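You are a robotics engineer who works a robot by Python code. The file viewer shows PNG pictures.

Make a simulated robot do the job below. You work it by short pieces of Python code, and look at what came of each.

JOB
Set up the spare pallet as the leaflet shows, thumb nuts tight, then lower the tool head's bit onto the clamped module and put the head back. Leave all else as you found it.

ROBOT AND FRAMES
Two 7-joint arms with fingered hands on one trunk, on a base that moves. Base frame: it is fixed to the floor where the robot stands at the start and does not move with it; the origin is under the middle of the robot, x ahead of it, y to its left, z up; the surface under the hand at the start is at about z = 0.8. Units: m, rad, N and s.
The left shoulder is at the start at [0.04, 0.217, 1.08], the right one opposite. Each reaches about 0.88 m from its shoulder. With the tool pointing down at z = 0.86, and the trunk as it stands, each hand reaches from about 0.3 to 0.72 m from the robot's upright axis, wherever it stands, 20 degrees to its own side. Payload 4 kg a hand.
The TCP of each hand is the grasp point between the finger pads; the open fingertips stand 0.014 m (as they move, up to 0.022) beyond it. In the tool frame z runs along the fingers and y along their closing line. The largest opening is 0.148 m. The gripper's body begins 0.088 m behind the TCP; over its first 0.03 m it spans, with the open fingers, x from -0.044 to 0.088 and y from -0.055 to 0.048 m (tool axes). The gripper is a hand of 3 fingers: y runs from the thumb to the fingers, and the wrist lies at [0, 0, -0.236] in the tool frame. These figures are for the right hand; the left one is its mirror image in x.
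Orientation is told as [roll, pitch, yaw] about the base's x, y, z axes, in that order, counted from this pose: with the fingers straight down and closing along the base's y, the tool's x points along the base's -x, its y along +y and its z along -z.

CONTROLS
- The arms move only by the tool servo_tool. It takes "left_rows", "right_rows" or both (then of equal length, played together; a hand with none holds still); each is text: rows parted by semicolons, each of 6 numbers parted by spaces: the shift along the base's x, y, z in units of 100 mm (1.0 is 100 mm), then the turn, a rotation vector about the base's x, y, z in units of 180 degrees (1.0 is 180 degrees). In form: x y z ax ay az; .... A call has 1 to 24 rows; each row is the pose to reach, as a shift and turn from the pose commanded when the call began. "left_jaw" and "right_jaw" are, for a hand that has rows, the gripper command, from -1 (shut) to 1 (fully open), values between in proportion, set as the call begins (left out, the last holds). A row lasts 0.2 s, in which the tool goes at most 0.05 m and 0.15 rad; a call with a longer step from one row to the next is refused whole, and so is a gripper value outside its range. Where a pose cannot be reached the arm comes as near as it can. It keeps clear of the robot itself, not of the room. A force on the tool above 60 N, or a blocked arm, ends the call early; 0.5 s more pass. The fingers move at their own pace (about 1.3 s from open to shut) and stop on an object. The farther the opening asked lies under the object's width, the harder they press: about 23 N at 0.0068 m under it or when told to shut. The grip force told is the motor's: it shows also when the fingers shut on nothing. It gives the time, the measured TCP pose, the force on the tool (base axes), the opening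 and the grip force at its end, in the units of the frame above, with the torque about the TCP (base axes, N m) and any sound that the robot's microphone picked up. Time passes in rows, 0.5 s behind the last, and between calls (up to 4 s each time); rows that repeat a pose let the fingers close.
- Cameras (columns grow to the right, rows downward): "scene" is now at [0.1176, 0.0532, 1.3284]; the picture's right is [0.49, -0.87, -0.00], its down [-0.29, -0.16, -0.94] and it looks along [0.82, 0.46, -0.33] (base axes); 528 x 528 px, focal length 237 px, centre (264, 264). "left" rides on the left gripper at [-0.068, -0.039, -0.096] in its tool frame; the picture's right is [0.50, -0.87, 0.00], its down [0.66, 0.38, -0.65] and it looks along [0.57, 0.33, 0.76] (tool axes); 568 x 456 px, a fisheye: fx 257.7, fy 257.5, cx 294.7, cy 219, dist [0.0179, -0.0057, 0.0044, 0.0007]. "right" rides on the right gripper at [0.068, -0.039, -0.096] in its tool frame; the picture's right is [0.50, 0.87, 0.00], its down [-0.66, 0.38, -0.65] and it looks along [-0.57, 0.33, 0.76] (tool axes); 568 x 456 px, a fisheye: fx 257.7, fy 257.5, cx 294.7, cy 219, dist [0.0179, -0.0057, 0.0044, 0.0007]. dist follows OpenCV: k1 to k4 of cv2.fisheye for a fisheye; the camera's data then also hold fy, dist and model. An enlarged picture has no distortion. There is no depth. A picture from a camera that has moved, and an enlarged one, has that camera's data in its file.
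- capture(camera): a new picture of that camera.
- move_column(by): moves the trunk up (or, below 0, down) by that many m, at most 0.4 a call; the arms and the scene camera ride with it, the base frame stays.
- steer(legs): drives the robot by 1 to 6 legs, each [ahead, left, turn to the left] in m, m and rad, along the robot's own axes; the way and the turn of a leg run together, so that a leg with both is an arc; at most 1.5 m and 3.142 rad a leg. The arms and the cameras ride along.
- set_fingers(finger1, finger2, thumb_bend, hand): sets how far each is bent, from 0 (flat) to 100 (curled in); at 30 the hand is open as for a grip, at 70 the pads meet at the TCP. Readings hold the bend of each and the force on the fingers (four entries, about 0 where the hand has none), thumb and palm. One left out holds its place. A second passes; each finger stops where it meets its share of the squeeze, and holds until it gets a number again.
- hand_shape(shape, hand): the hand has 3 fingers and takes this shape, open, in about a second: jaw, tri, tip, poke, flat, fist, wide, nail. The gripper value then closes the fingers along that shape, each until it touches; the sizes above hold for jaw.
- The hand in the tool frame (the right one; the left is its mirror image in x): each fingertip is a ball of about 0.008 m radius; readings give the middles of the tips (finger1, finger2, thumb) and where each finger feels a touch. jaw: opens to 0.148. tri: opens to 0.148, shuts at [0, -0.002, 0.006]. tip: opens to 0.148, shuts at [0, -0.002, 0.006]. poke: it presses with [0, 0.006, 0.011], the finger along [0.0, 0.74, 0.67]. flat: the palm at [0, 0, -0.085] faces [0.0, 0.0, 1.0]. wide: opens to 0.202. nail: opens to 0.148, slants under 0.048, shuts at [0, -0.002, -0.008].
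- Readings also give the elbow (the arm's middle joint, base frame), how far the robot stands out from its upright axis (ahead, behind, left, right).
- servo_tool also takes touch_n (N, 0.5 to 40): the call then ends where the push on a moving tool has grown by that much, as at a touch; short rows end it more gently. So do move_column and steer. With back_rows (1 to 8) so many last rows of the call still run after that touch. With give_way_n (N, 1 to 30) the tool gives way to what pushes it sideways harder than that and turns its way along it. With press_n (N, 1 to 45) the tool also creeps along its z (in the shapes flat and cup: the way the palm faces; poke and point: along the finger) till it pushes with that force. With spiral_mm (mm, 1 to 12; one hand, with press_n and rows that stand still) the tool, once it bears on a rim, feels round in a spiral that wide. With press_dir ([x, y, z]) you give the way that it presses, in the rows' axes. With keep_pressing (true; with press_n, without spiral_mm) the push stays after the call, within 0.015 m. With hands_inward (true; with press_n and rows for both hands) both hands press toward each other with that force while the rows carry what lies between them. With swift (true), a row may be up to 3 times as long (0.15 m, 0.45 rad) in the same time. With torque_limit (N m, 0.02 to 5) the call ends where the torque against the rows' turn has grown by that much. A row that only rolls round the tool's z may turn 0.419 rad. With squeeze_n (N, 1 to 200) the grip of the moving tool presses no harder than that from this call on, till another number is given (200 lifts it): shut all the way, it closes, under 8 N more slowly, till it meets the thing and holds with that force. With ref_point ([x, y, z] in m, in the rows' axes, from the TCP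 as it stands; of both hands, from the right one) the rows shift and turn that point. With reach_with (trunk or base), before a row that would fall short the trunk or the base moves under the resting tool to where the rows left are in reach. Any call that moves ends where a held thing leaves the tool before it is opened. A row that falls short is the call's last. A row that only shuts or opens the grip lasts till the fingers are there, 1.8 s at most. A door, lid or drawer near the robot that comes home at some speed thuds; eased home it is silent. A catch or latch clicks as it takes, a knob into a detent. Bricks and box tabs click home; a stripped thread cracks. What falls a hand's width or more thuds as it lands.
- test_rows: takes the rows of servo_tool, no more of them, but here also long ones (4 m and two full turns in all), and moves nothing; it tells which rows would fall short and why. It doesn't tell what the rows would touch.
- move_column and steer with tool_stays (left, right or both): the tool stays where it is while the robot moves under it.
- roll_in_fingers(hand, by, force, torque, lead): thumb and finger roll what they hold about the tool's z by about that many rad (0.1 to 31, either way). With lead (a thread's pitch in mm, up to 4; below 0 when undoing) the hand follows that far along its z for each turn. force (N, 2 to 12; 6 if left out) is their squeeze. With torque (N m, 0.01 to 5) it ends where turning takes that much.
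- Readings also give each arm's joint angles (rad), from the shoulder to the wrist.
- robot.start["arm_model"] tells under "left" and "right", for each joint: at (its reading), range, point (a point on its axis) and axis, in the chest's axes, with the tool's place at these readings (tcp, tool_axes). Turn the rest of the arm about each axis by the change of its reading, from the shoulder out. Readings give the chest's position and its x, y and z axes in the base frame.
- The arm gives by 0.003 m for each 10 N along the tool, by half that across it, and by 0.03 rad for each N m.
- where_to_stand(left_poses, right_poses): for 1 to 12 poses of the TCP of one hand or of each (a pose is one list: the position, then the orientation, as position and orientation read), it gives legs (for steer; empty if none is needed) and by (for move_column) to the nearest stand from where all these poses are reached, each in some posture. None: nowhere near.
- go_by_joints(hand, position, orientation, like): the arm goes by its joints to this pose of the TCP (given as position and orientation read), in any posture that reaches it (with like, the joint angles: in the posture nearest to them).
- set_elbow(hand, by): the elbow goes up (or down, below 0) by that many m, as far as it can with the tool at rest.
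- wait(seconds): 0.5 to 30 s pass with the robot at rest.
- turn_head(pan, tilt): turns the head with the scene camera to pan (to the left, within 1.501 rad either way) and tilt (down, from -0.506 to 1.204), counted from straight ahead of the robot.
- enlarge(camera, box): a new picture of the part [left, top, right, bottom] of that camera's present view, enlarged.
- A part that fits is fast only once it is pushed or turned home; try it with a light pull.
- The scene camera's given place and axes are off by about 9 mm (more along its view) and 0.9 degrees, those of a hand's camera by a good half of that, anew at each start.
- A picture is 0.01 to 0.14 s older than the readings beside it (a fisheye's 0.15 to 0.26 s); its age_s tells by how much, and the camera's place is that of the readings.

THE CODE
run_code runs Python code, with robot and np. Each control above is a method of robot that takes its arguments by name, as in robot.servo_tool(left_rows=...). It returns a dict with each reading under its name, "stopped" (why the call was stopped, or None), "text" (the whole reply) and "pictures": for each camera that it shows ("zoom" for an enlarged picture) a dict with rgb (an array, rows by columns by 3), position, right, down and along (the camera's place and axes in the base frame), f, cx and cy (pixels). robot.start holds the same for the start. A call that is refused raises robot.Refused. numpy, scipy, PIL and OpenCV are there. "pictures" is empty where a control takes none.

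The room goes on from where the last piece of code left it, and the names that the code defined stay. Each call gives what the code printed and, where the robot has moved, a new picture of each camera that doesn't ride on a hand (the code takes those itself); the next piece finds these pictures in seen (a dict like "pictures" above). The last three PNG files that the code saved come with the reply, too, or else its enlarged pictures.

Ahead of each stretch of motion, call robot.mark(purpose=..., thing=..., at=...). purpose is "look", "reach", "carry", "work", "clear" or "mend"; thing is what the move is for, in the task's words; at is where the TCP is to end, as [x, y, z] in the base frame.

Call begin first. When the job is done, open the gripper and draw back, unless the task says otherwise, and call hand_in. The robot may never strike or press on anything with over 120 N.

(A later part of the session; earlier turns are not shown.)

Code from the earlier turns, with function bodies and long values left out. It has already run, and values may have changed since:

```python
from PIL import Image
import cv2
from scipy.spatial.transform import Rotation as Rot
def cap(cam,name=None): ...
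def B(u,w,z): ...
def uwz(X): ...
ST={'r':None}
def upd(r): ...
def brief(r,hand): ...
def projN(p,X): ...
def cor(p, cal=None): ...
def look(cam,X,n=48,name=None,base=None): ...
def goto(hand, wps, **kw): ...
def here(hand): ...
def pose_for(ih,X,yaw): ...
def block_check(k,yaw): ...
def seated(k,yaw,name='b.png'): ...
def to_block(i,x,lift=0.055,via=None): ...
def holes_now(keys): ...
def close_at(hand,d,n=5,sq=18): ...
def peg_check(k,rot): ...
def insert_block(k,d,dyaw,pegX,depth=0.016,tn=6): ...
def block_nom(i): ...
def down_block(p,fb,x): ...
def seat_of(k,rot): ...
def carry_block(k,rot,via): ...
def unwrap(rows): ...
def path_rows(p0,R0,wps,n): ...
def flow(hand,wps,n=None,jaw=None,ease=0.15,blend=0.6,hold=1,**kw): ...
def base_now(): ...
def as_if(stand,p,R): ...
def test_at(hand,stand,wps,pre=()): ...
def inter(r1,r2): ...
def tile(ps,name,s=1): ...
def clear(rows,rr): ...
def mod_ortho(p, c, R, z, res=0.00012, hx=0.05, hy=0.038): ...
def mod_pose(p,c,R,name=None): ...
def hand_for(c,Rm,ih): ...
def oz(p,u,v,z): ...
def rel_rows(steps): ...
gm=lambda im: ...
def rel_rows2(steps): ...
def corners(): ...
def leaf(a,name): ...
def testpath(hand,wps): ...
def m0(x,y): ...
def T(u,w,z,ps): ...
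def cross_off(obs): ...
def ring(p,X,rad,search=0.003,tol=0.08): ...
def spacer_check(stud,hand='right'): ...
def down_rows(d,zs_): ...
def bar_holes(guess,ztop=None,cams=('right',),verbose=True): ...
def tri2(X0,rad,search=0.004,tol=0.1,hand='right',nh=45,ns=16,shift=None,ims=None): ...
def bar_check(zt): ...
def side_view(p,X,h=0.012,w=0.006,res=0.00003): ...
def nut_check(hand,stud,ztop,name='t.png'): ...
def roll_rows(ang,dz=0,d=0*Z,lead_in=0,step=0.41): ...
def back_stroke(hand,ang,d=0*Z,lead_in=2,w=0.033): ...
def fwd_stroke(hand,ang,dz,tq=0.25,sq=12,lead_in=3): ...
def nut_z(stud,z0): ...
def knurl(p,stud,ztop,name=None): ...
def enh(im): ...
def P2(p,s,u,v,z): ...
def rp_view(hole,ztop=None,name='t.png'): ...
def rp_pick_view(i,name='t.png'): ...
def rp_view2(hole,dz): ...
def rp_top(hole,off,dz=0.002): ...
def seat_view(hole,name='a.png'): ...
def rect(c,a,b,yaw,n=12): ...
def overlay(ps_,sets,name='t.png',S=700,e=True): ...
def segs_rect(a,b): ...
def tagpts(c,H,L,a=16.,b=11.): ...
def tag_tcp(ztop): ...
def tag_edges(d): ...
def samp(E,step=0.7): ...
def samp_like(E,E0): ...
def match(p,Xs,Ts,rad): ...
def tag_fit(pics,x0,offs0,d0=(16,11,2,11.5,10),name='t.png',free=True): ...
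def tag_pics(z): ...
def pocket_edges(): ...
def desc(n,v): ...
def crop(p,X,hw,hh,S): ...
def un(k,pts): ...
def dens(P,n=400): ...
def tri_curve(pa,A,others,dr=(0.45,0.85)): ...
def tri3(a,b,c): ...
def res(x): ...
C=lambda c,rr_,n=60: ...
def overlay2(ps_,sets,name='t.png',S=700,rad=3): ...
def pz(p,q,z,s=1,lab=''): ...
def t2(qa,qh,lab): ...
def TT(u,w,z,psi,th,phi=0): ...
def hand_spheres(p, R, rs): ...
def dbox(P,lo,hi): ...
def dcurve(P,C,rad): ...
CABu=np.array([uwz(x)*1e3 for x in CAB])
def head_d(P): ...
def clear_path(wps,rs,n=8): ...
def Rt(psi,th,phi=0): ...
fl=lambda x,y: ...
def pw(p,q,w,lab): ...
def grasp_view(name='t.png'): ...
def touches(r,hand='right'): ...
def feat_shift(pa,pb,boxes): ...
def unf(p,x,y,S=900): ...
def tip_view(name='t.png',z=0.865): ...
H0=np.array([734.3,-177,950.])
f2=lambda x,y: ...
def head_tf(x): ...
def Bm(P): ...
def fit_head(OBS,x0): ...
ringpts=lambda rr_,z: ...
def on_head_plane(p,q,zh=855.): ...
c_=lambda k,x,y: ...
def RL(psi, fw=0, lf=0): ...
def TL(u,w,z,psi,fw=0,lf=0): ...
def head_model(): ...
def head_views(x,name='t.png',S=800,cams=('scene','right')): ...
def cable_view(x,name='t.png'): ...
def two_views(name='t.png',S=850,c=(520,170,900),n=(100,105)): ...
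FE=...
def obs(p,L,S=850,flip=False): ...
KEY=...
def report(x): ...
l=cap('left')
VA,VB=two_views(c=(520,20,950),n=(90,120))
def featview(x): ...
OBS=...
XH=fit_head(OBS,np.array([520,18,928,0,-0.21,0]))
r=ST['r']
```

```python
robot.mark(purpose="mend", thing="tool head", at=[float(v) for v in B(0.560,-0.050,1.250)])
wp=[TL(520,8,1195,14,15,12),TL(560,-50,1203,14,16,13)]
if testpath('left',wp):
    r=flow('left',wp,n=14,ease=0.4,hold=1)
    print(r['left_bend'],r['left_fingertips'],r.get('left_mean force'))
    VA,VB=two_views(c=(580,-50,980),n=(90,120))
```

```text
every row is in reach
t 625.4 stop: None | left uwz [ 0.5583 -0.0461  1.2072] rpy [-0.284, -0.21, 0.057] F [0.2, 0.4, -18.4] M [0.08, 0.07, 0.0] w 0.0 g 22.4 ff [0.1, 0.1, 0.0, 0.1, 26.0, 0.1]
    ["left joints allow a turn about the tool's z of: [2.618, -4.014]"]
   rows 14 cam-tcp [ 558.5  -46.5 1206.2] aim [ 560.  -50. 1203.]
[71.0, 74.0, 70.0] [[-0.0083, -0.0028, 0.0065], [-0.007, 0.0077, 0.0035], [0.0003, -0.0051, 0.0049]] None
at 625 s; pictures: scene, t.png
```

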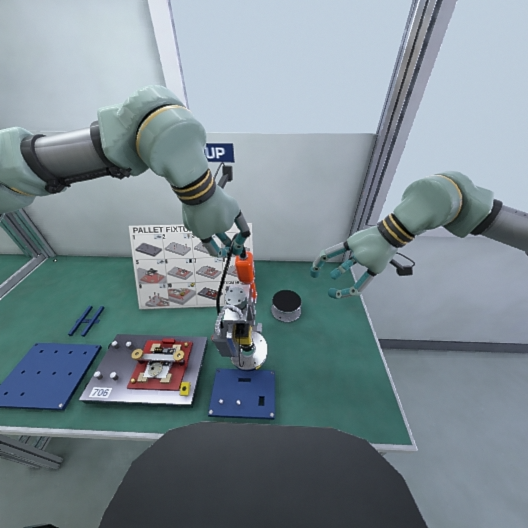

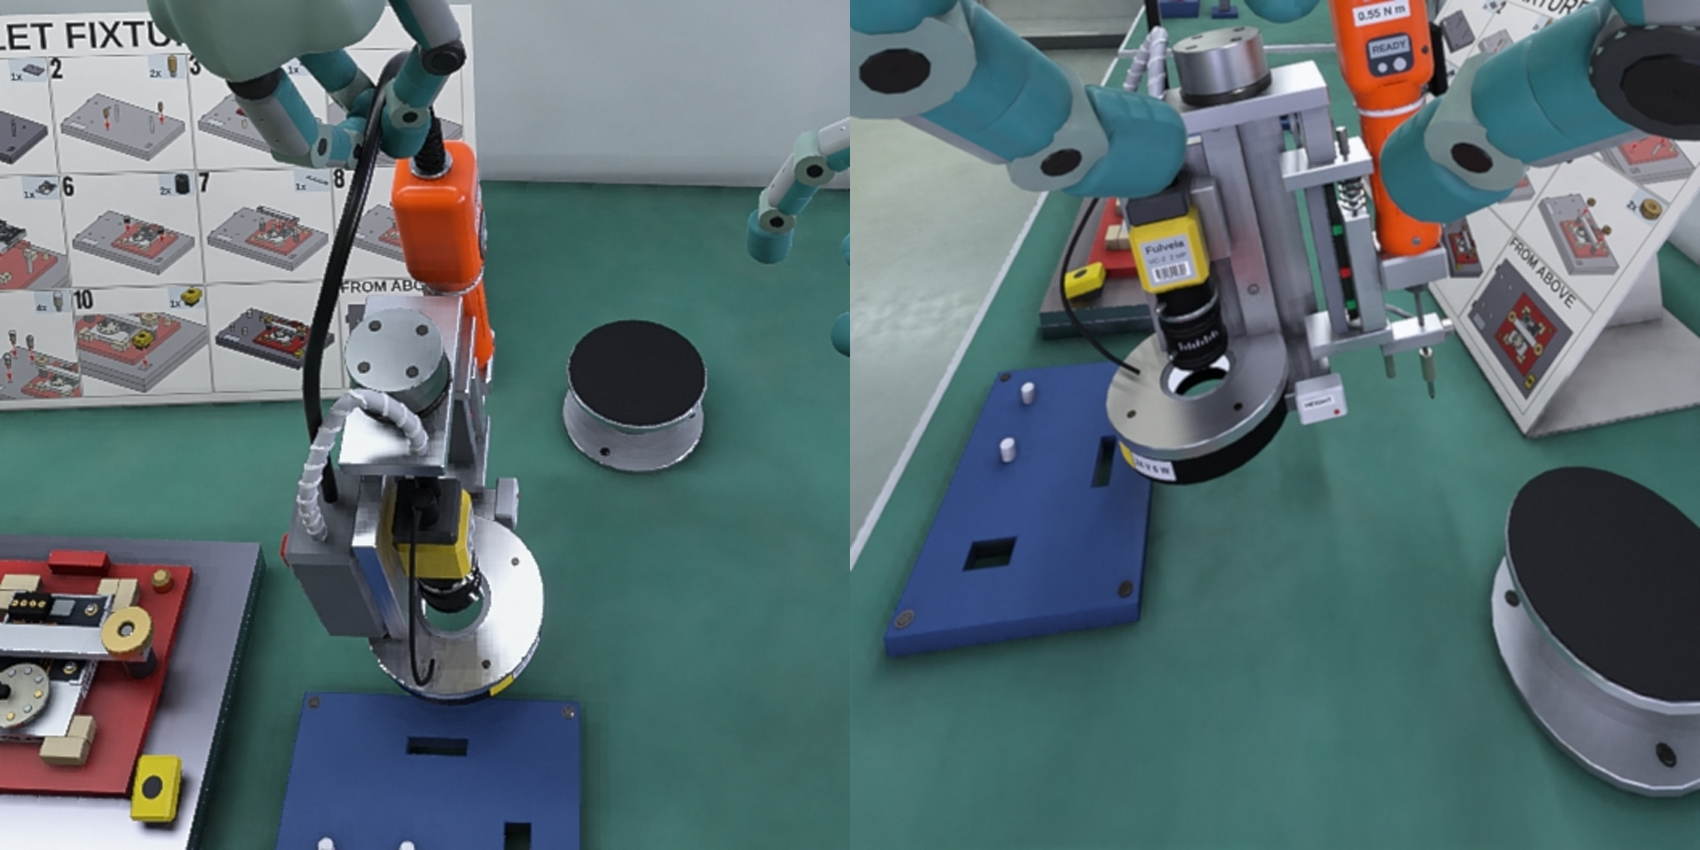

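```python
r=upd(robot.move_column(by=0.036,touch_n=30)); brief(r,'left'); print(r['left_bend'],r['left_fingertips'])
print(uwz(here('left')[0])*1e3)
for fw,lf,psi in [(16,13,14),(20,13,14),(22,15,14),(25,15,14),(25,20,14),(28,12,14),(30,15,14)]:
    print(fw,lf,psi,end=' '); testpath('left',[TL(630,-130,1242,psi,(fw+16)/2,(lf+13)/2),TL(705,-186,1240,psi,fw,lf),TL(705,-186,1212,psi,fw,lf),TL(790,-186,1195,psi,fw,lf)])
```

```text
t 628.2 stop: None | left uwz [ 0.5589 -0.0476  1.243 ] rpy [-0.284, -0.21, 0.057] F [0.2, -0.2, -18.6] M [0.06, 0.07, -0.02] w 0.0 g 23.3 ff [0.0, 0.1, 0.1, 0.1, 26.0, 0.0]
[71.0, 74.0, 70.0] [[-0.0083, -0.0028, 0.0065], [-0.007, 0.0077, 0.0035], [0.0003, -0.0051, 0.0049]]
[ 558.2113  -48.199  1242.4275]
16 13 14 left hand would fall short: row 4 (row 4: the arm is stretched; short by 0.015 m and 0.0 rad; no clear posture reaches the last pose from here; it does with the base 0.1 m ahead and 0.0 to the left; it does with the tool turned by [0.0, -0.506, 0.14] rad about the base axes; with reach_with the robot looks for a place from which the rows are in reach)
20 13 14 every row is in reach
22 15 14 every row is in reach
25 15 14 every row is in reach
25 20 14 every row is in reach
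28 12 14 every row is in reach
30 15 14 every row is in reach
at 628 s; pictures: scene
```

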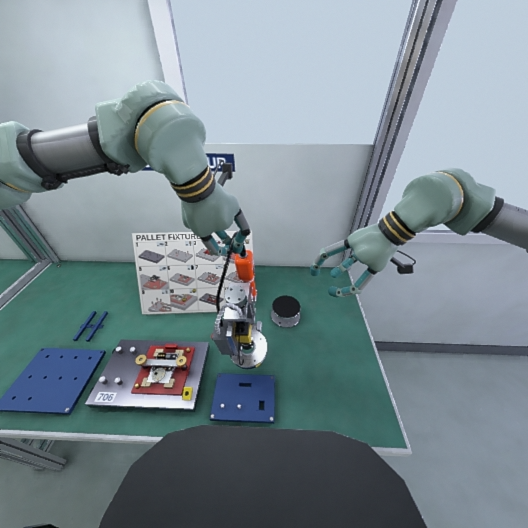

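```python
robot.mark(purpose="mend", thing="tool head", at=[float(v) for v in B(0.703,-0.185,1.240)])
r=flow('left',[TL(630,-122,1243,14,19,13.5),TL(703,-185,1240,14,21,14)],n=20,ease=0.4,hold=3)
print(r['left_bend'],r['left_fingertips'],r.get('left_mean force'))
VA,VB=two_views(c=(720,-177,1000),n=(85,150))
```

```text
t 633.7 stop: None | left uwz [ 0.7029 -0.1846  1.2404] rpy [-0.325, -0.289, 0.074] F [0.4, -0.8, -18.6] M [0.08, 0.15, -0.02] w 0.0 g 23.0 ff [0.1, 0.9, 0.0, 0.0, 25.7, 0.0]
    ["left joints allow a turn about the tool's z of: [2.269, -4.014]"]
   rows 20 cam-tcp [ 703.1 -185.4 1240.3] aim [ 703. -185. 1240.]
[71.0, 74.0, 70.0] [[-0.0083, -0.0028, 0.0065], [-0.007, 0.0077, 0.0035], [0.0003, -0.0051, 0.0049]] [-0.14, 0.16, -18.9]
at 634 s; pictures: scene, t.png
```

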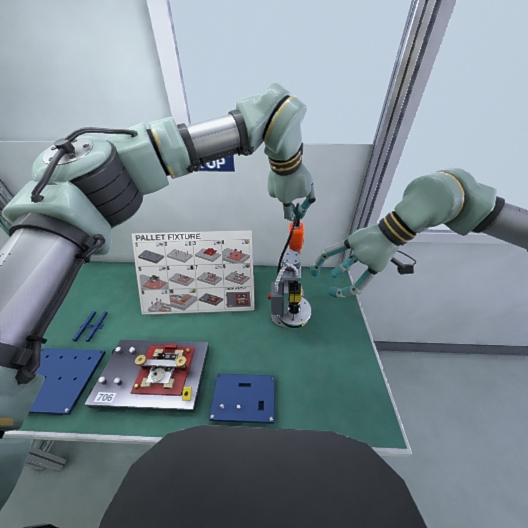

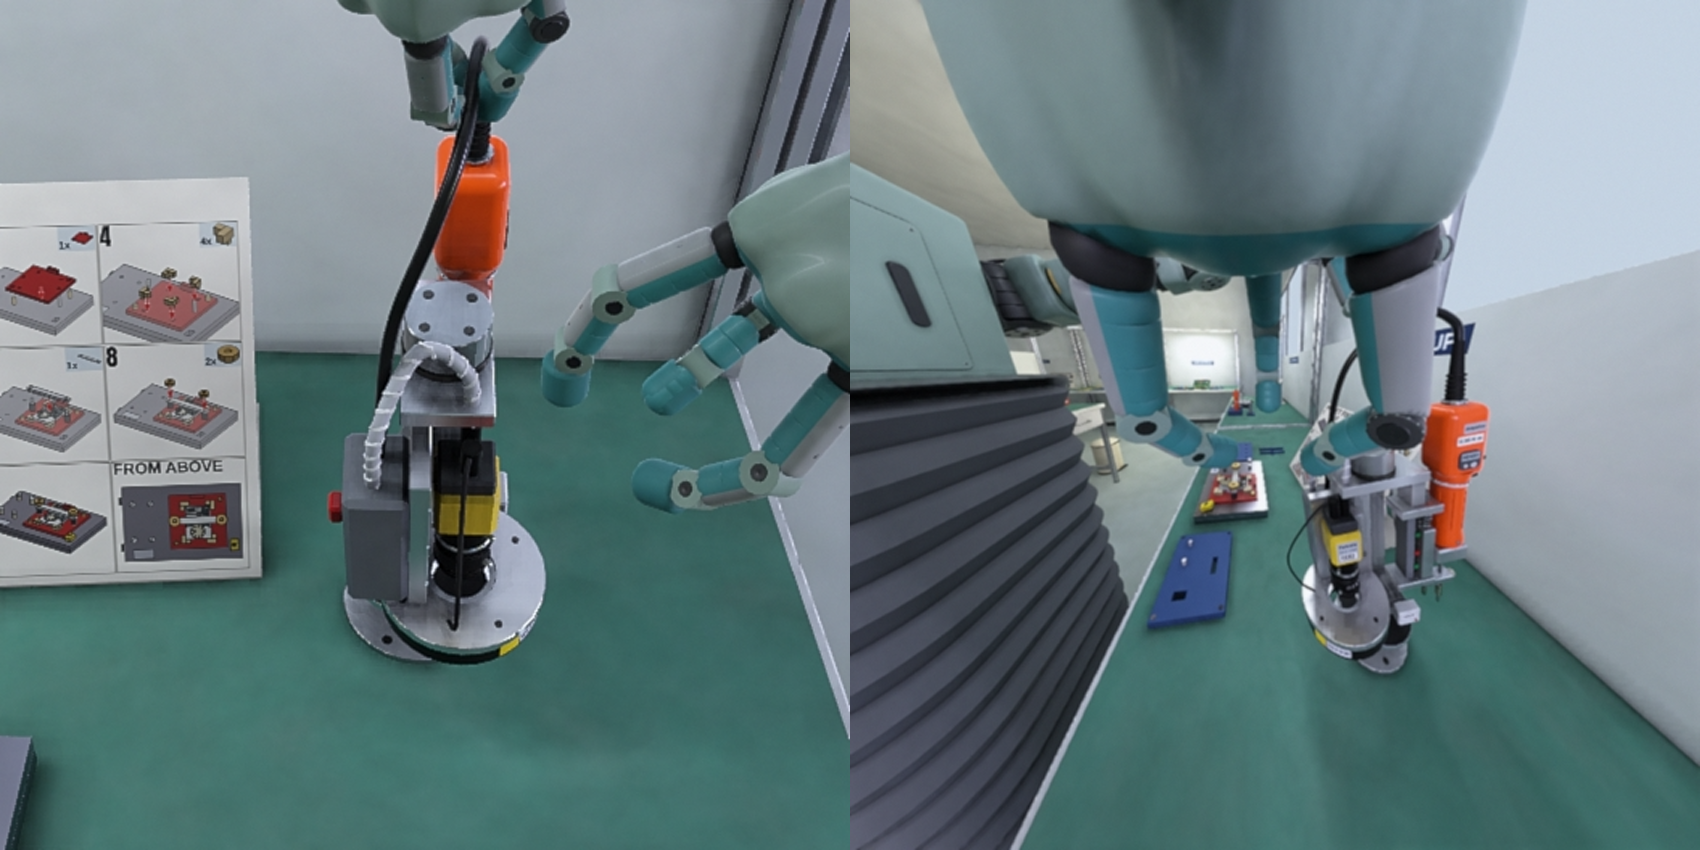

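```python
VA,VB=two_views(c=(720,-177,960),n=(52,75))
VB=cor(look('right',Bm((730,-195,965))[0],n=85))
Image.fromarray(np.hstack([cv2.resize(VA['rgb'],(850,850),interpolation=cv2.INTER_CUBIC),cv2.resize(VB['rgb'][::-1,::-1],(850,850),interpolation=cv2.INTER_CUBIC)])).save('t.png')
featview(np.array([706,-185,990,0,-0.19,0]))
```

```text
at 634 s; pictures: t.png, t2.png
```

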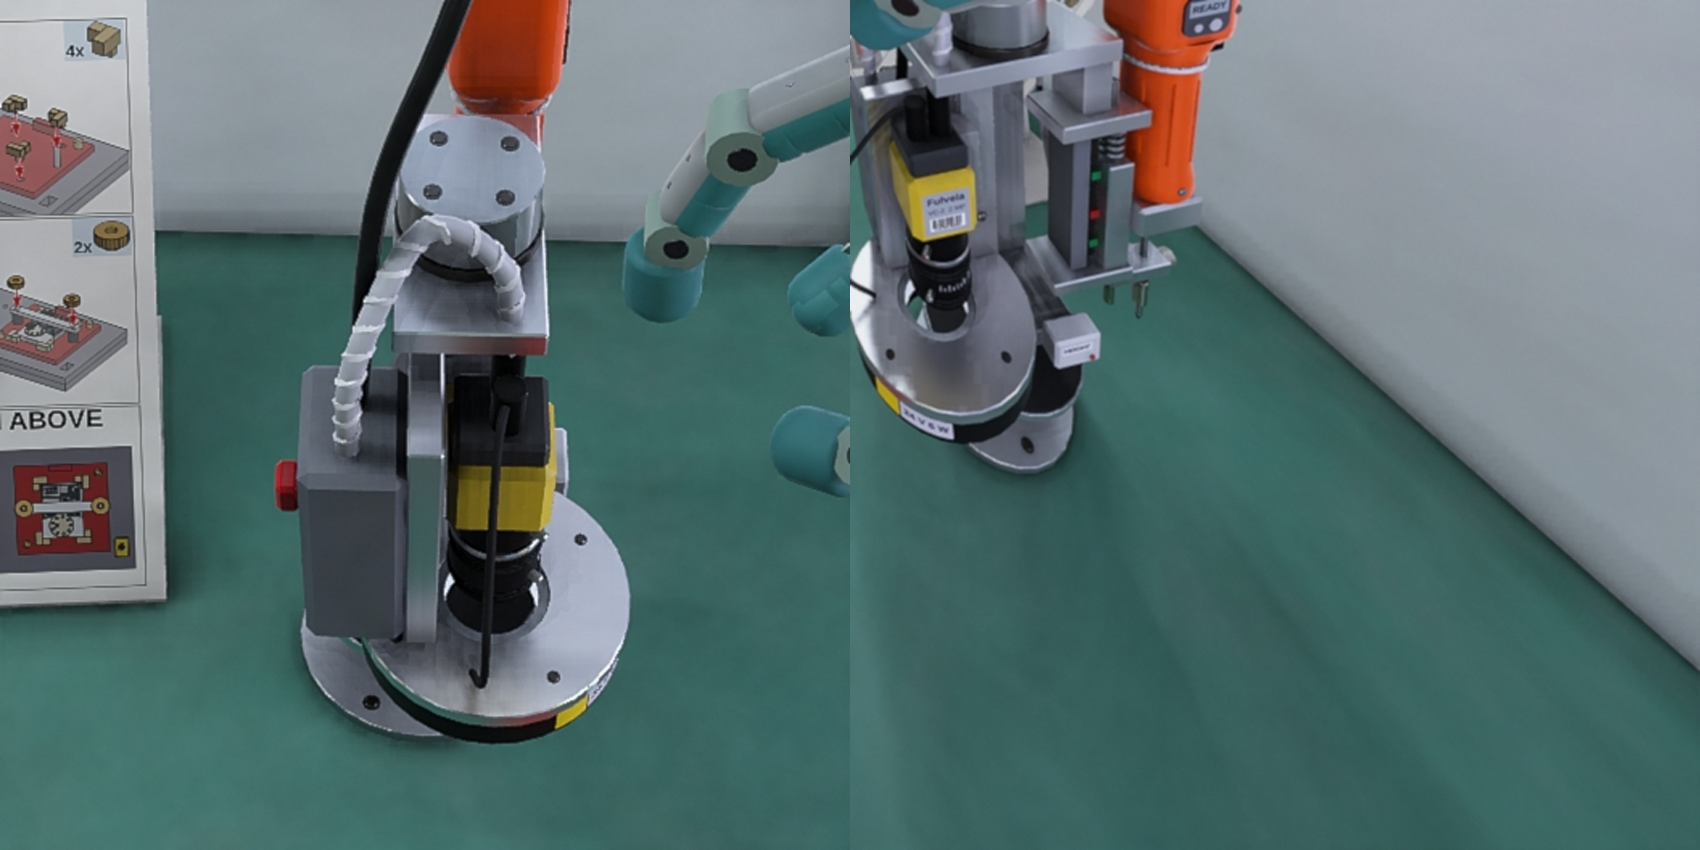

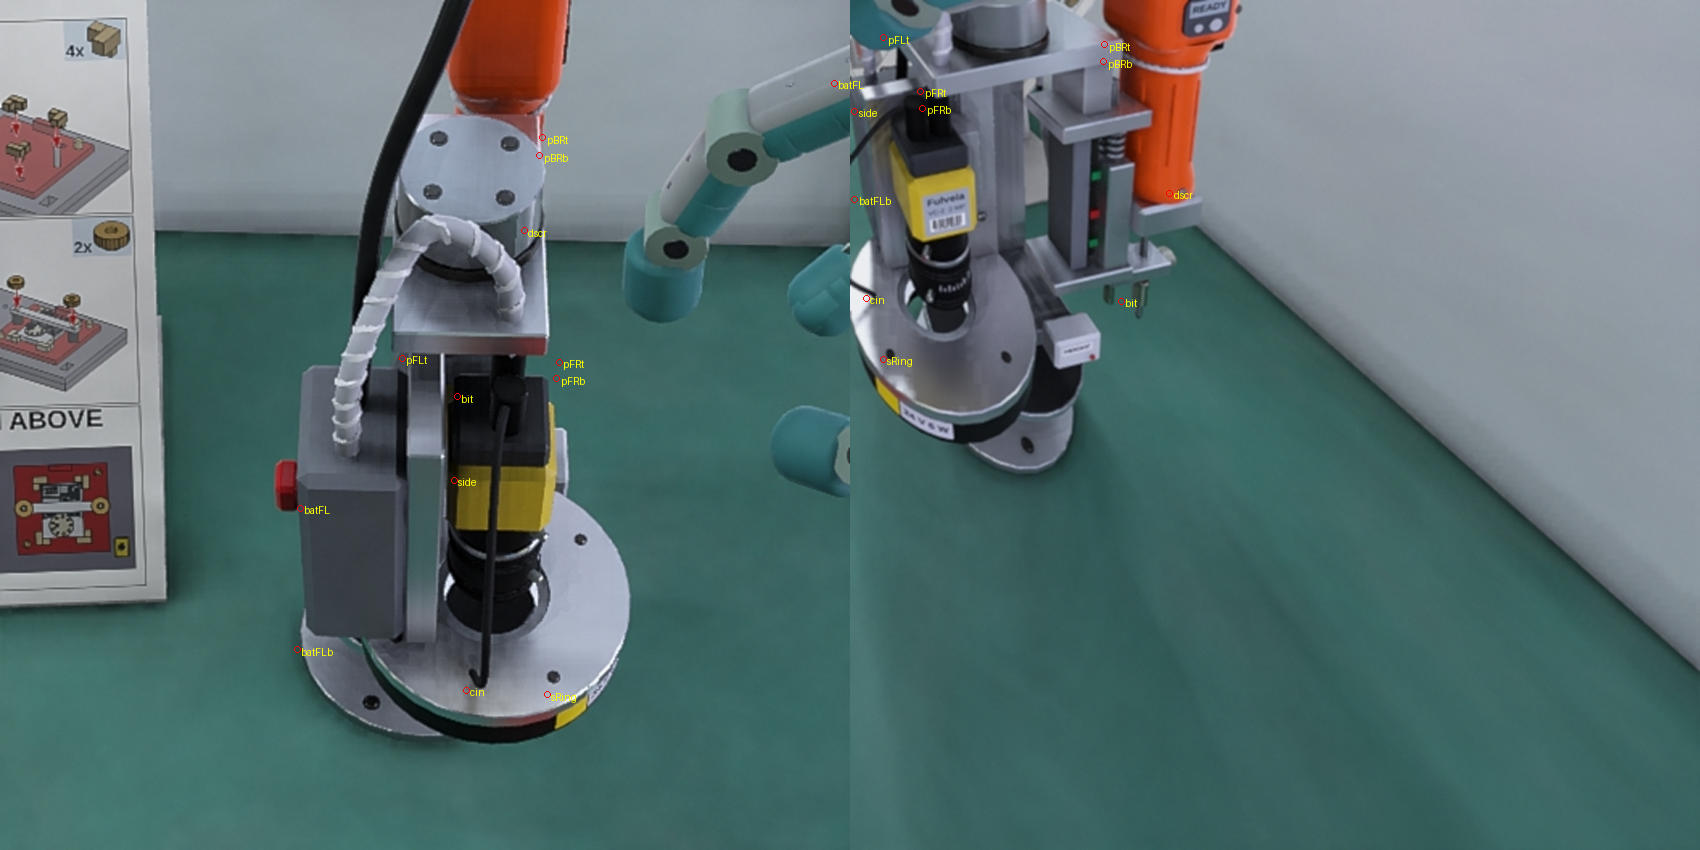

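```python
OBS=obs(VA,{'pBRt':(543,115),'pFRt':(548,336),'pFRb':(547,353),'pFLt':(394,333),'sRing':(553,677),'cin':(473,672),'side':(445,457)})+obs(VB,{'pBRt':(1121,41),'pBRb':(1120,59),'pFRt':(936,80),'pFRb':(938,98),'sRing':(890,354),'cin':(874,293),'dscr':(1182,191),'bit':(1139,317)},flip=True)
XH=fit_head(OBS,np.array([706,-185,990,0,-0.19,0])); print(XH); report(XH)
o=head_views(XH,name='t3.png')
```

```text
res mm [-0.4  1.5  0.4 -0.2  0.3 -0.  -0.4 -0.8 -0.7  0.7 -1.2  0.6  0.1 -1.3  0.1  0.2 -0.   0.6  0.8  0.7  0.9  0.9 -0.6 -0.7 -0.5 -1.5 -5.7 -7.   0.7  0.9]
[ 713.5719 -186.9415  991.4824   -0.0342   -0.1662   -0.0371]
axis [-0.16  0.04  0.99] alpha 80.3 down in head [-0.17  0.03 -0.99] head u [ 0.99 -0.03  0.17]
{'bit': [819.0, -207.0, 877.0], 'gF': [723.0, -157.0, 896.0], 'gB': [746.0, -158.0, 899.0], 'fBL': [756.0, -169.0, 902.0], 'batBLb': [694.0, -130.0, 923.0], 'batFLb': [650.0, -130.0, 916.0], 'batBLt': [676.0, -126.0, 1030.0], 'batFLt': [632.0, -126.0, 1022.0], 'switch': [654.0, -115.0, 995.0], 'feeder': [811.0, -183.0, 929.0], 'com': [710.0, -186.0, 991.0]}
ring low [ 623. -190.  880.]
grip at head [ 765. -184. 1200.] off [-1. -0.  3.] bar dir [ 0.85 -0.17  0.5 ]
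at 634 s; pictures: t3.png
```

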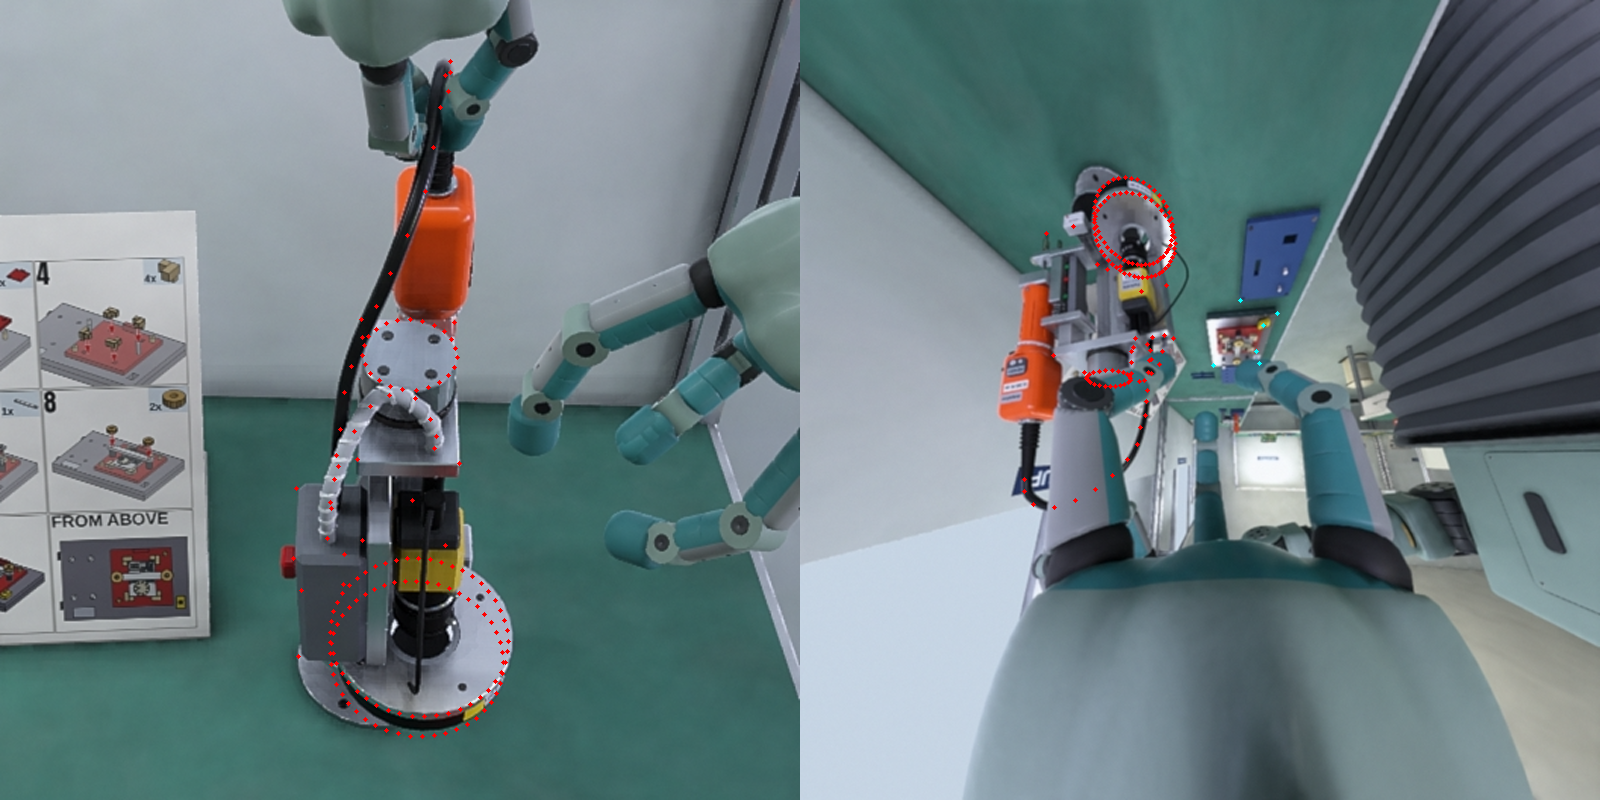

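```python
robot.mark(purpose="mend", thing="tool head", at=[float(v) for v in B(0.766,-0.184,1.195)])
r=goto('left',[TL(707,-177,1220,15.5,21,14)+(0.004,),TL(709,-176,1199,15.5,21,14)+(0.003,)],touch_n=3)
print(r['left_bend'],r['left_fingertips'],r.get('left_mean force'))
def sv():
    global VA,VB
    VA=cor(look('scene',Bm((720,-177,940))[0],n=52)); VB=cor(look('right',Bm((700,-165,950))[0],n=90))
    Image.fromarray(np.hstack([cv2.resize(VA['rgb'],(850,850),interpolation=cv2.INTER_CUBIC),cv2.resize(VB['rgb'][::-1,::-1],(850,850),interpolation=cv2.INTER_CUBIC)])).save('t.png')
sv()
```

```text
t 637.0 stop: stopped in row 14 (left hand): the force on the tool changed by as much as was asked; the commanded pose now lies on the row's line, as far along as the tool got | left uwz [ 0.7083 -0.1754  1.2051] rpy [-0.323, -0.279, 0.09] F [-0.2, 0.0, -15.8] M [0.06, 0.12, 0.03] w 0.0 g 23.6 ff [0.0, 1.2, 0.1, 0.0, 25.1, 0.0]
    ["left joints allow a turn about the tool's z of: [2.443, -4.014]", "stopped in row 14 (left hand): the force on the tool changed by as much as was asked; the commanded pose now lies on the row's line, as far along as the tool got"]
   cam-tcp [ 707.6 -175.7 1205.1] [-0.3237 -0.2801  0.3118] aim [ 709. -176. 1199.]
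[71.0, 74.0, 70.0] [[-0.0096, -0.0029, 0.0057], [-0.007, 0.0077, 0.0035], [0.0003, -0.0051, 0.0049]] None
at 637 s; pictures: scene, t.png
```

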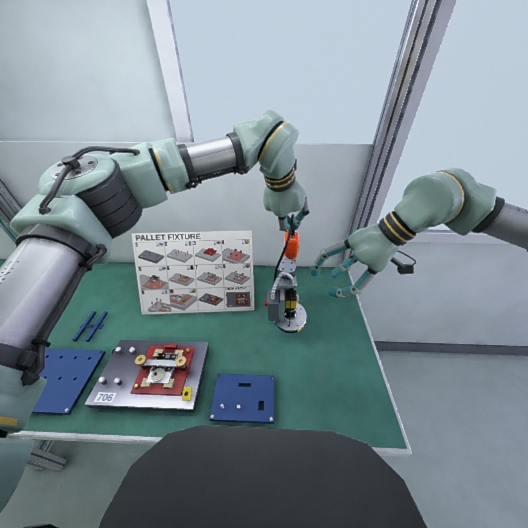

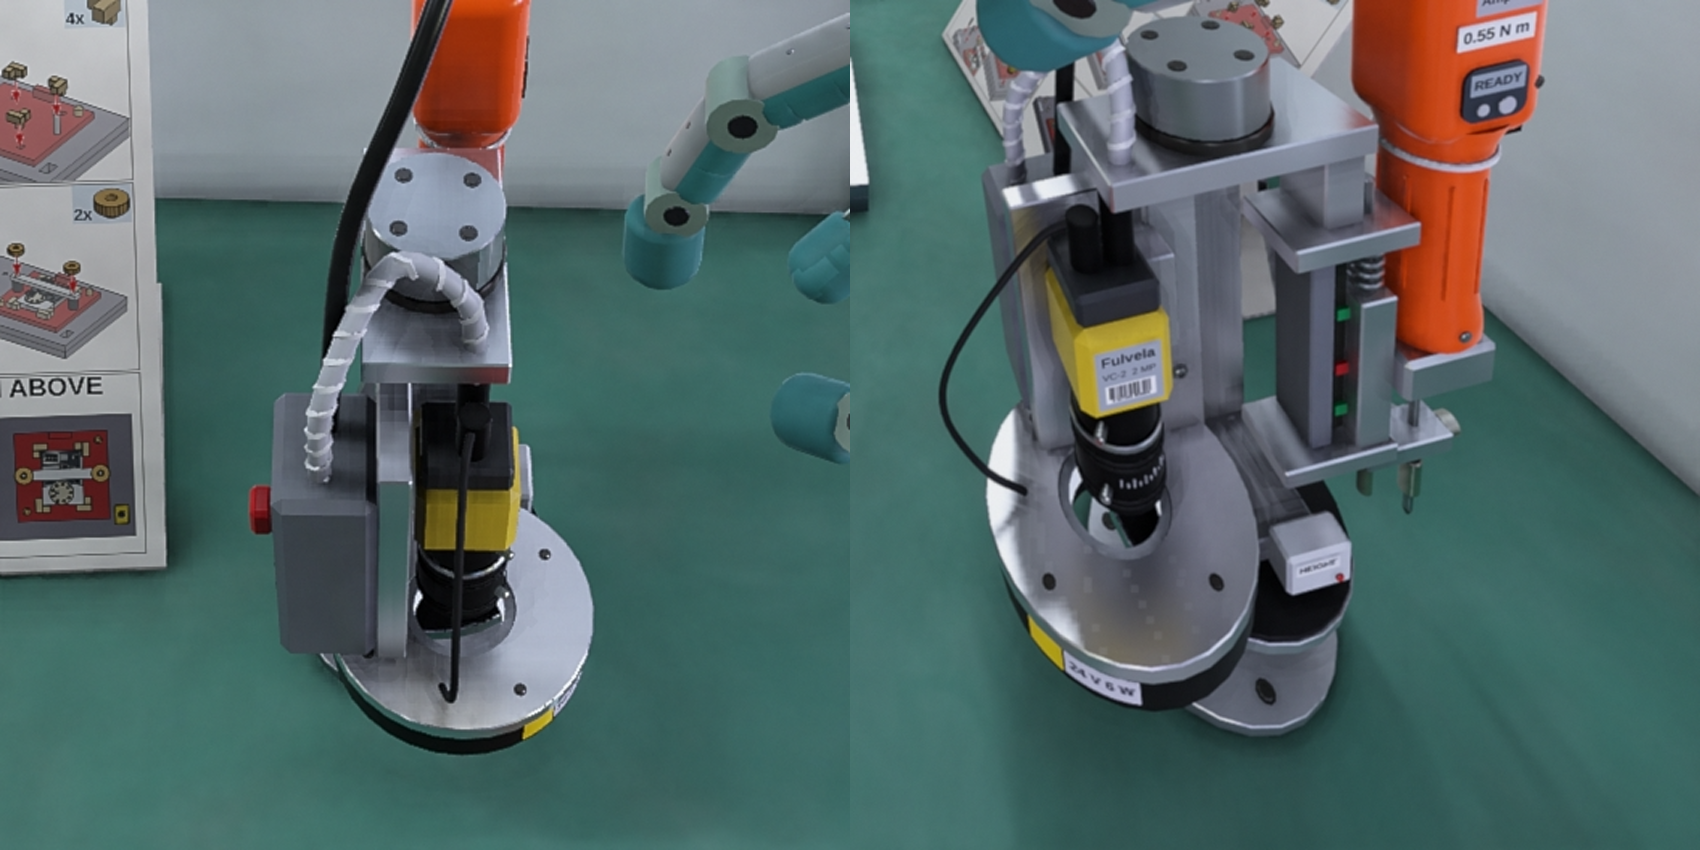

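```python
OBS=obs(VA,{'pBRt':(504,148),'pFRt':(511,365),'pFRb':(510,383),'pFLt':(362,364),'sRing':(520,689),'cin':(443,686),'side':(413,482)})+obs(VB,{'pBRt':(1378,125),'pBRb':(1376,151),'pFRt':(1112,184),'pFRb':(1115,209),'sRing':(1049,581),'cin':(1024,491),'dscr':(1465,336),'pFLt':(1057,105)},flip=True)
XH=fit_head(OBS,XH-[0,-10,35,0,0,0]); print(XH); report(XH)
f=head_tf(XH); print(f((686,-169,855)),f((700,-212,855)))
t,R=here('left'); t=uwz(t)*1e3; Rr=Rot.from_rotvec(XH[3:6]).as_matrix(); print('TCP in head frame',Rr.T@(t-XH[:3])+H0)
```

```text
res mm [-2.4  1.   0.4 -0.6  0.4 -1.2  0.1 -0.5 -0.3 -0.6 -0.9 -0.5  0.8 -1.1  2.6 -0.   2.3  1.  -0.1 -1.3  0.  -1.2 -0.2 -0.4  0.6  0.4 -0.9 -2.7  0.4  0.5]
[ 717.3876 -175.2235  956.5376   -0.0277   -0.1614    0.0044]
axis [-0.16  0.03  0.99] alpha 80.6 down in head [-0.16  0.03 -0.99] head u [0.99 0.01 0.16]
{'bit': [823.0, -191.0, 841.0], 'gF': [725.0, -145.0, 861.0], 'gB': [748.0, -145.0, 864.0], 'fBL': [759.0, -156.0, 866.0], 'batBLb': [695.0, -119.0, 889.0], 'batFLb': [651.0, -120.0, 881.0], 'batBLt': [678.0, -116.0, 995.0], 'batFLt': [634.0, -118.0, 988.0], 'switch': [655.0, -106.0, 961.0], 'feeder': [814.0, -167.0, 893.0], 'com': [714.0, -174.0, 956.0]}
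ring low [ 627. -182.  846.]
grip at head [ 765. -184. 1200.] off [-0.  0.  3.] bar dir [ 0.86 -0.13  0.49]
[ 684.9702 -170.1265  854.8271] [ 698.8788 -213.0178  858.2751]
TCP in head frame [ 764.5499 -184.4211 1196.8332]
at 637 s; pictures: none, as the robot has not moved
```

```python
r=goto('left',[TL(728,-179,1202,15.5,21.5,14),TL(746,-182,1198.5,15.5,22,14),TL(764,-185,1193.5,15.5,22,14),TL(765,-185,1188,15.5,22,14)+(0.002,)],step=0.0045,hold=3)
print(r['left_bend'],r['left_fingertips'],r.get('left_mean force'))
sv()
```

```text
t 641.3 stop: None | left uwz [ 0.7639 -0.1865  1.1896] rpy [-0.341, -0.3, 0.1] F [-0.2, -0.7, 0.4] M [0.02, 0.04, -0.04] w 0.0 g 23.2 ff [0.0, 3.4, 0.1, 0.0, 0.0, 0.1]
    ["left joints allow a turn about the tool's z of: [2.094, -4.189]"]
   cam-tcp [ 764.  -187.8 1189.6] [-0.3405 -0.3005  0.3214] aim [ 765. -185. 1188.]
[71.0, 75.0, 72.0] [[-0.0092, -0.0068, 0.0047], [-0.01, 0.0063, 0.0012], [0.0, -0.0032, 0.004]] [0.08, -1.38, 0.66]
at 641 s; pictures: scene, t.png
```

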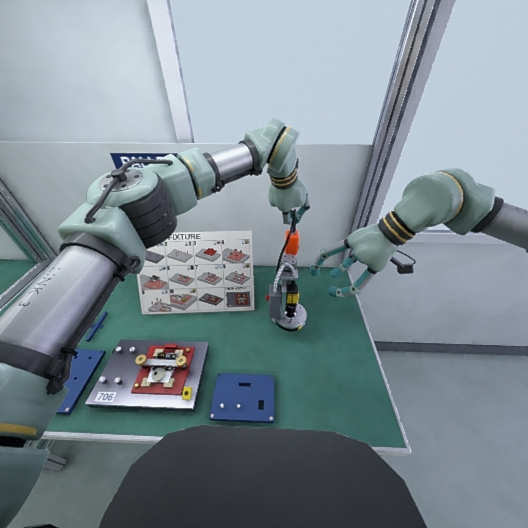

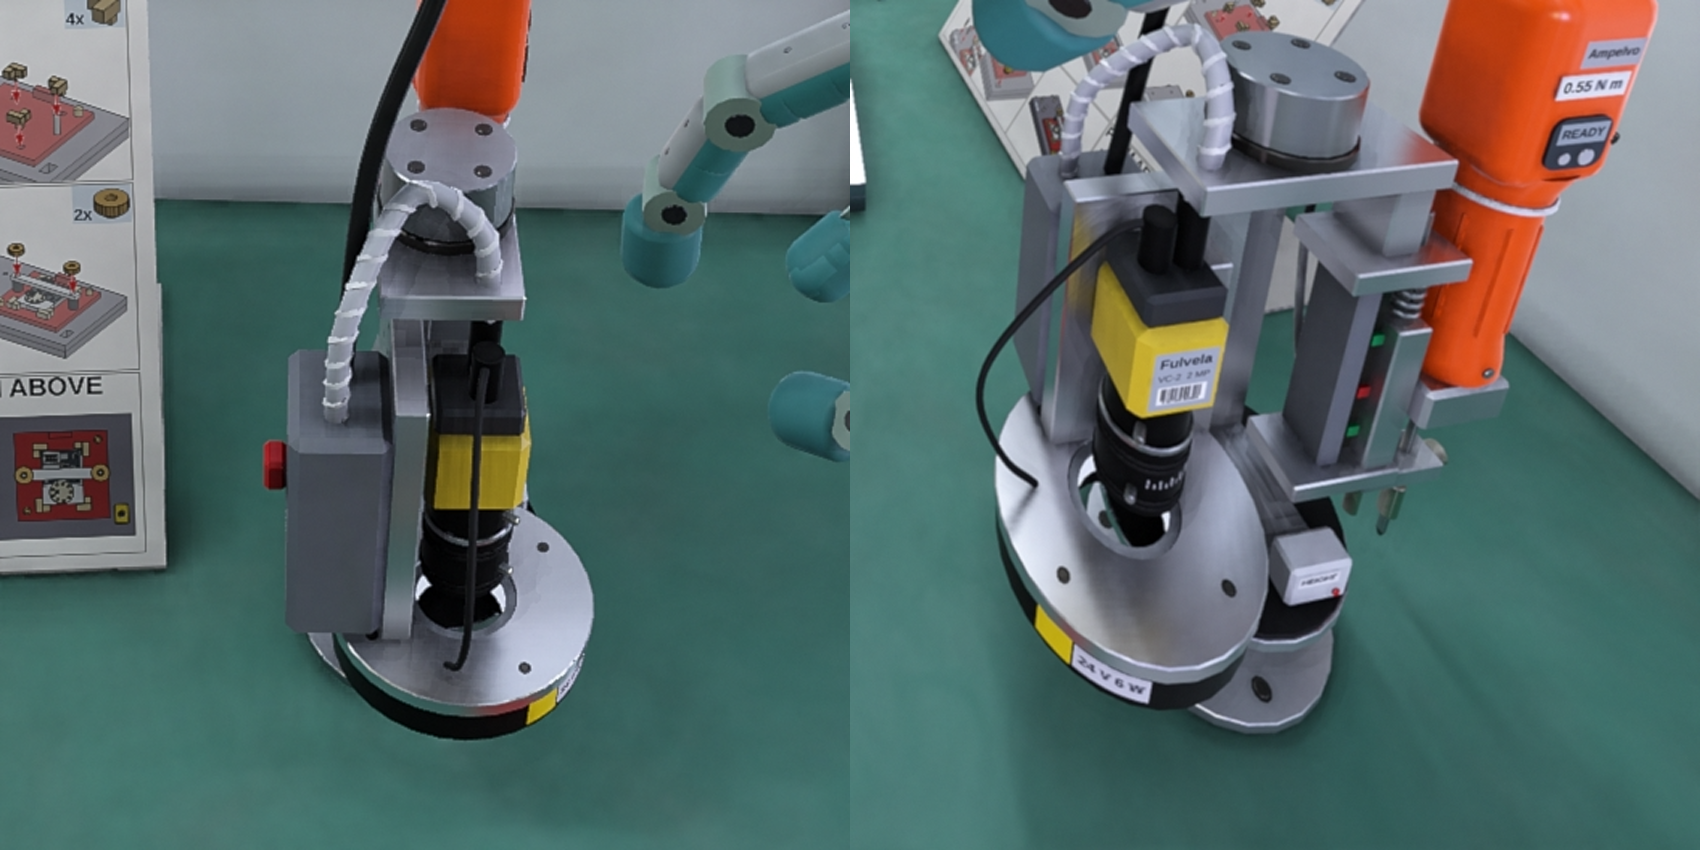

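```python
OBS=obs(VA,{'pFRt':(525,302),'pFRb':(524,319),'pFLt':(379,301),'sRing':(525,667),'cin':(447,664),'side':(428,418)})+obs(VB,{'pBRt':(1457,161),'pBRb':(1452,186),'pFRt':(1203,187),'pFRb':(1203,213),'sRing':(1063,575),'cin':(1035,485),'dscr':(1488,373),'pFLt':(1130,105)},flip=True)
XH=fit_head(OBS,np.array([734,-177,950,0,0,0.])); print(XH); report(XH)
l=cap('left'); a=cor(look('scene',Bm((765,-185,1200))[0],n=42))
Image.fromarray(np.hstack([cv2.resize(a['rgb'],(800,800),interpolation=cv2.INTER_CUBIC),cv2.resize(l['rgb'],(996,800),interpolation=cv2.INTER_CUBIC)])).save('t2.png')
print(r['text'])
```

```text
res mm [ 0.1 -0.7 -0.2  0.3  0.5 -1.1 -0.6  0.6 -0.5  0.4  1.1 -1.1  1.8  0.4  2.7  1.3 -1.1 -1.4  0.2 -1.  -0.6 -0.7  0.   1.  -0.5 -3.7  0.2  1.2]
[ 731.8661 -178.0609  951.5177    0.0055   -0.0111    0.0221]
axis [-0.01 -0.01  1.  ] alpha 89.3 down in head [-0.01 -0.01 -1.  ] head u [1.   0.02 0.01]
{'bit': [819.0, -188.0, 821.0], 'gF': [725.0, -145.0, 857.0], 'gB': [748.0, -144.0, 857.0], 'fBL': [759.0, -155.0, 857.0], 'batBLb': [699.0, -120.0, 889.0], 'batFLb': [654.0, -122.0, 889.0], 'batBLt': [698.0, -121.0, 997.0], 'batFLt': [653.0, -123.0, 997.0], 'switch': [669.0, -111.0, 967.0], 'feeder': [818.0, -166.0, 875.0], 'com': [729.0, -177.0, 951.0]}
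ring low [ 631. -218.  855.]
grip at head [ 765. -184. 1200.] off [-4.  2. 12.] bar dir [ 0.93 -0.13  0.35]
clock: 641.3
left_position: [0.7041, -0.3501, 1.1896]
left_orientation: [-0.341, -0.3, 0.1]
left_force: [-0.2, -0.7, 0.4]
left_mean force: [0.08, -1.38, 0.66]
left_moment: [0.02, 0.04, -0.04]
left_gripper_width: 0.0
left_grip_force: 23.2
left_shape: tip
left_bend: [71.0, 75.0, 72.0]
left_finger forces: [0.0, 3.4, 0.1, 0.0, 0.0, 0.1]
left_fingertips: [[-0.0092, -0.0068, 0.0047], [-0.01, 0.0063, 0.0012], [0.0, -0.0032, 0.004]]
left_touch: [-, [0.0118, 0.0081, -0.0143], -]
left_joint angles: [1.731, 0.017, -1.552, 0.906, -2.047, 1.496, -0.827]
left_elbow: [0.4761, -0.0406, 1.3679]
right_position: [0.4929, -0.377, 1.1649]
right_orientation: [0.304, -0.49, 0.625]
right_force: [0.0, 0.1, -0.5]
right_mean force: [0.0, 0.26, 0.1]
right_moment: [-0.01, -0.03, -0.01]
right_gripper_width: 0.0392
right_grip_force: 0.0
right_shape: fingers
right_bend: [60.0, 55.0, 56.0]
right_finger forces: [0.0, 0.1, 0.0, 0.1, 0.0, 0.1]
right_fingertips: [[0.0218, 0.0165, 0.0067], [-0.0296, 0.0152, 0.0088], [0.0004, -0.0325, 0.0061]]
right_joint angles: [1.6, 0.871, -1.431, 1.894, -1.681, 1.412, 1.251]
right_elbow: [0.2321, -0.6716, 1.322]
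left joints allow a turn about the tool's z of: [2.094, -4.189]
trunk travel left (down, up): [-0.481, 0.025]
robot x, y, heading: [0.0437, -0.138, -0.216]
stands out: [0.743, 0.276, 0.276, 0.549]
chest position: [0.0508, -0.1447, 1.3111]
chest axes: [[0.9766, -0.2148, -0.0052], [0.2148, 0.9766, 0.0018], [0.0047, -0.0028, 1.0]]
head pan, tilt: [0.051, 0.702]
at 641 s; pictures: t2.png
```

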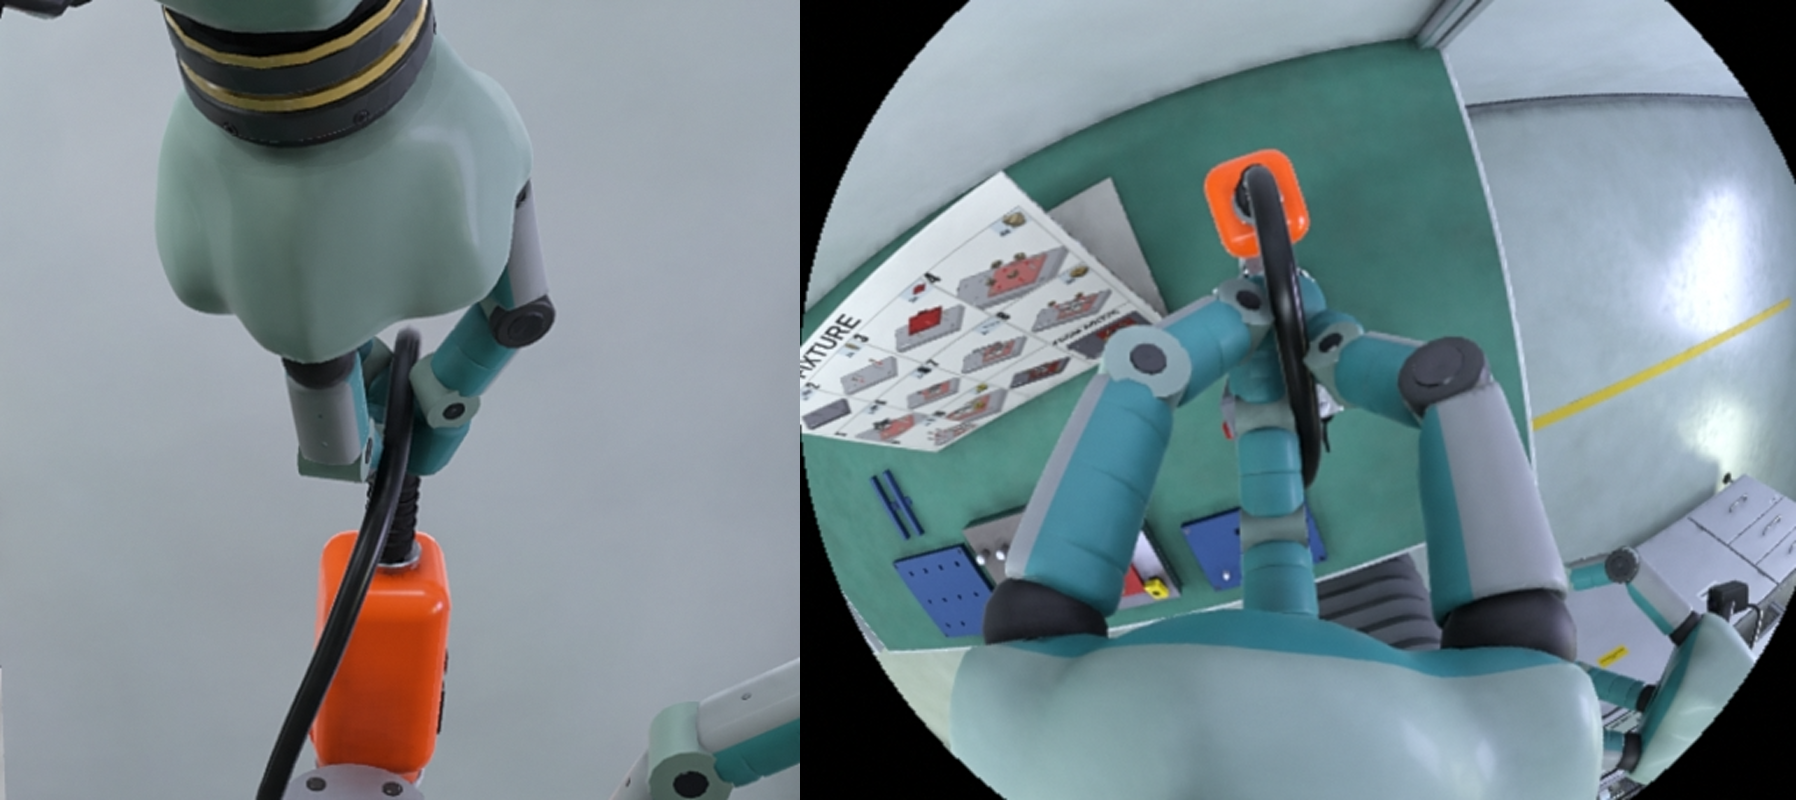

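```python
robot.mark(purpose="clear", thing="tool head", at=[float(v) for v in B(0.730,-0.140,1.250)])
r=upd(robot.set_fingers(thumb_bend=40,hand='left')); brief(r,'left'); print(r['left_bend'],r['left_fingertips'],r.get('left_touch'))
l=cap('left'); a=cor(look('scene',Bm((765,-185,1200))[0],n=42))
Image.fromarray(np.hstack([cv2.resize(a['rgb'],(800,800),interpolation=cv2.INTER_CUBIC),cv2.resize(l['rgb'],(996,800),interpolation=cv2.INTER_CUBIC)])).save('t2.png')
t,R=here('left'); Cw=Bm(head_tf(XH)(CABu)); print(((Cw-t)@R*1e3).round(0)[6:])
```

```text
t 642.7 stop: None | left uwz [ 0.7658 -0.1848  1.1866] rpy [-0.336, -0.298, 0.099] F [1.2, 0.1, -7.5] M [0.08, -0.15, -0.02] w 0.0364 g 3.5 ff [7.6, 0.0, 0.0, 0.1, 0.0, 0.1]
[88.0, 81.0, 34.0] [[0.0205, -0.0172, -0.0173], [-0.016, -0.004, -0.0061], [0.0007, -0.0594, 0.0065]] [[0.0128, -0.0164, -0.0237], None, None]
[[ 71.  62.  27.]
 [ 64.  50.  15.]
 [ 57.  38.   1.]
 [ 47.  25.  -8.]
 [ 32.  11. -14.]
 [ 14.   2. -17.]
 [ -4.  -7. -16.]
 [-23. -13. -12.]
 [-39. -18.   3.]
 [-43. -16.  18.]
 [-40. -13.  29.]]
at 643 s; pictures: scene, t2.png
```

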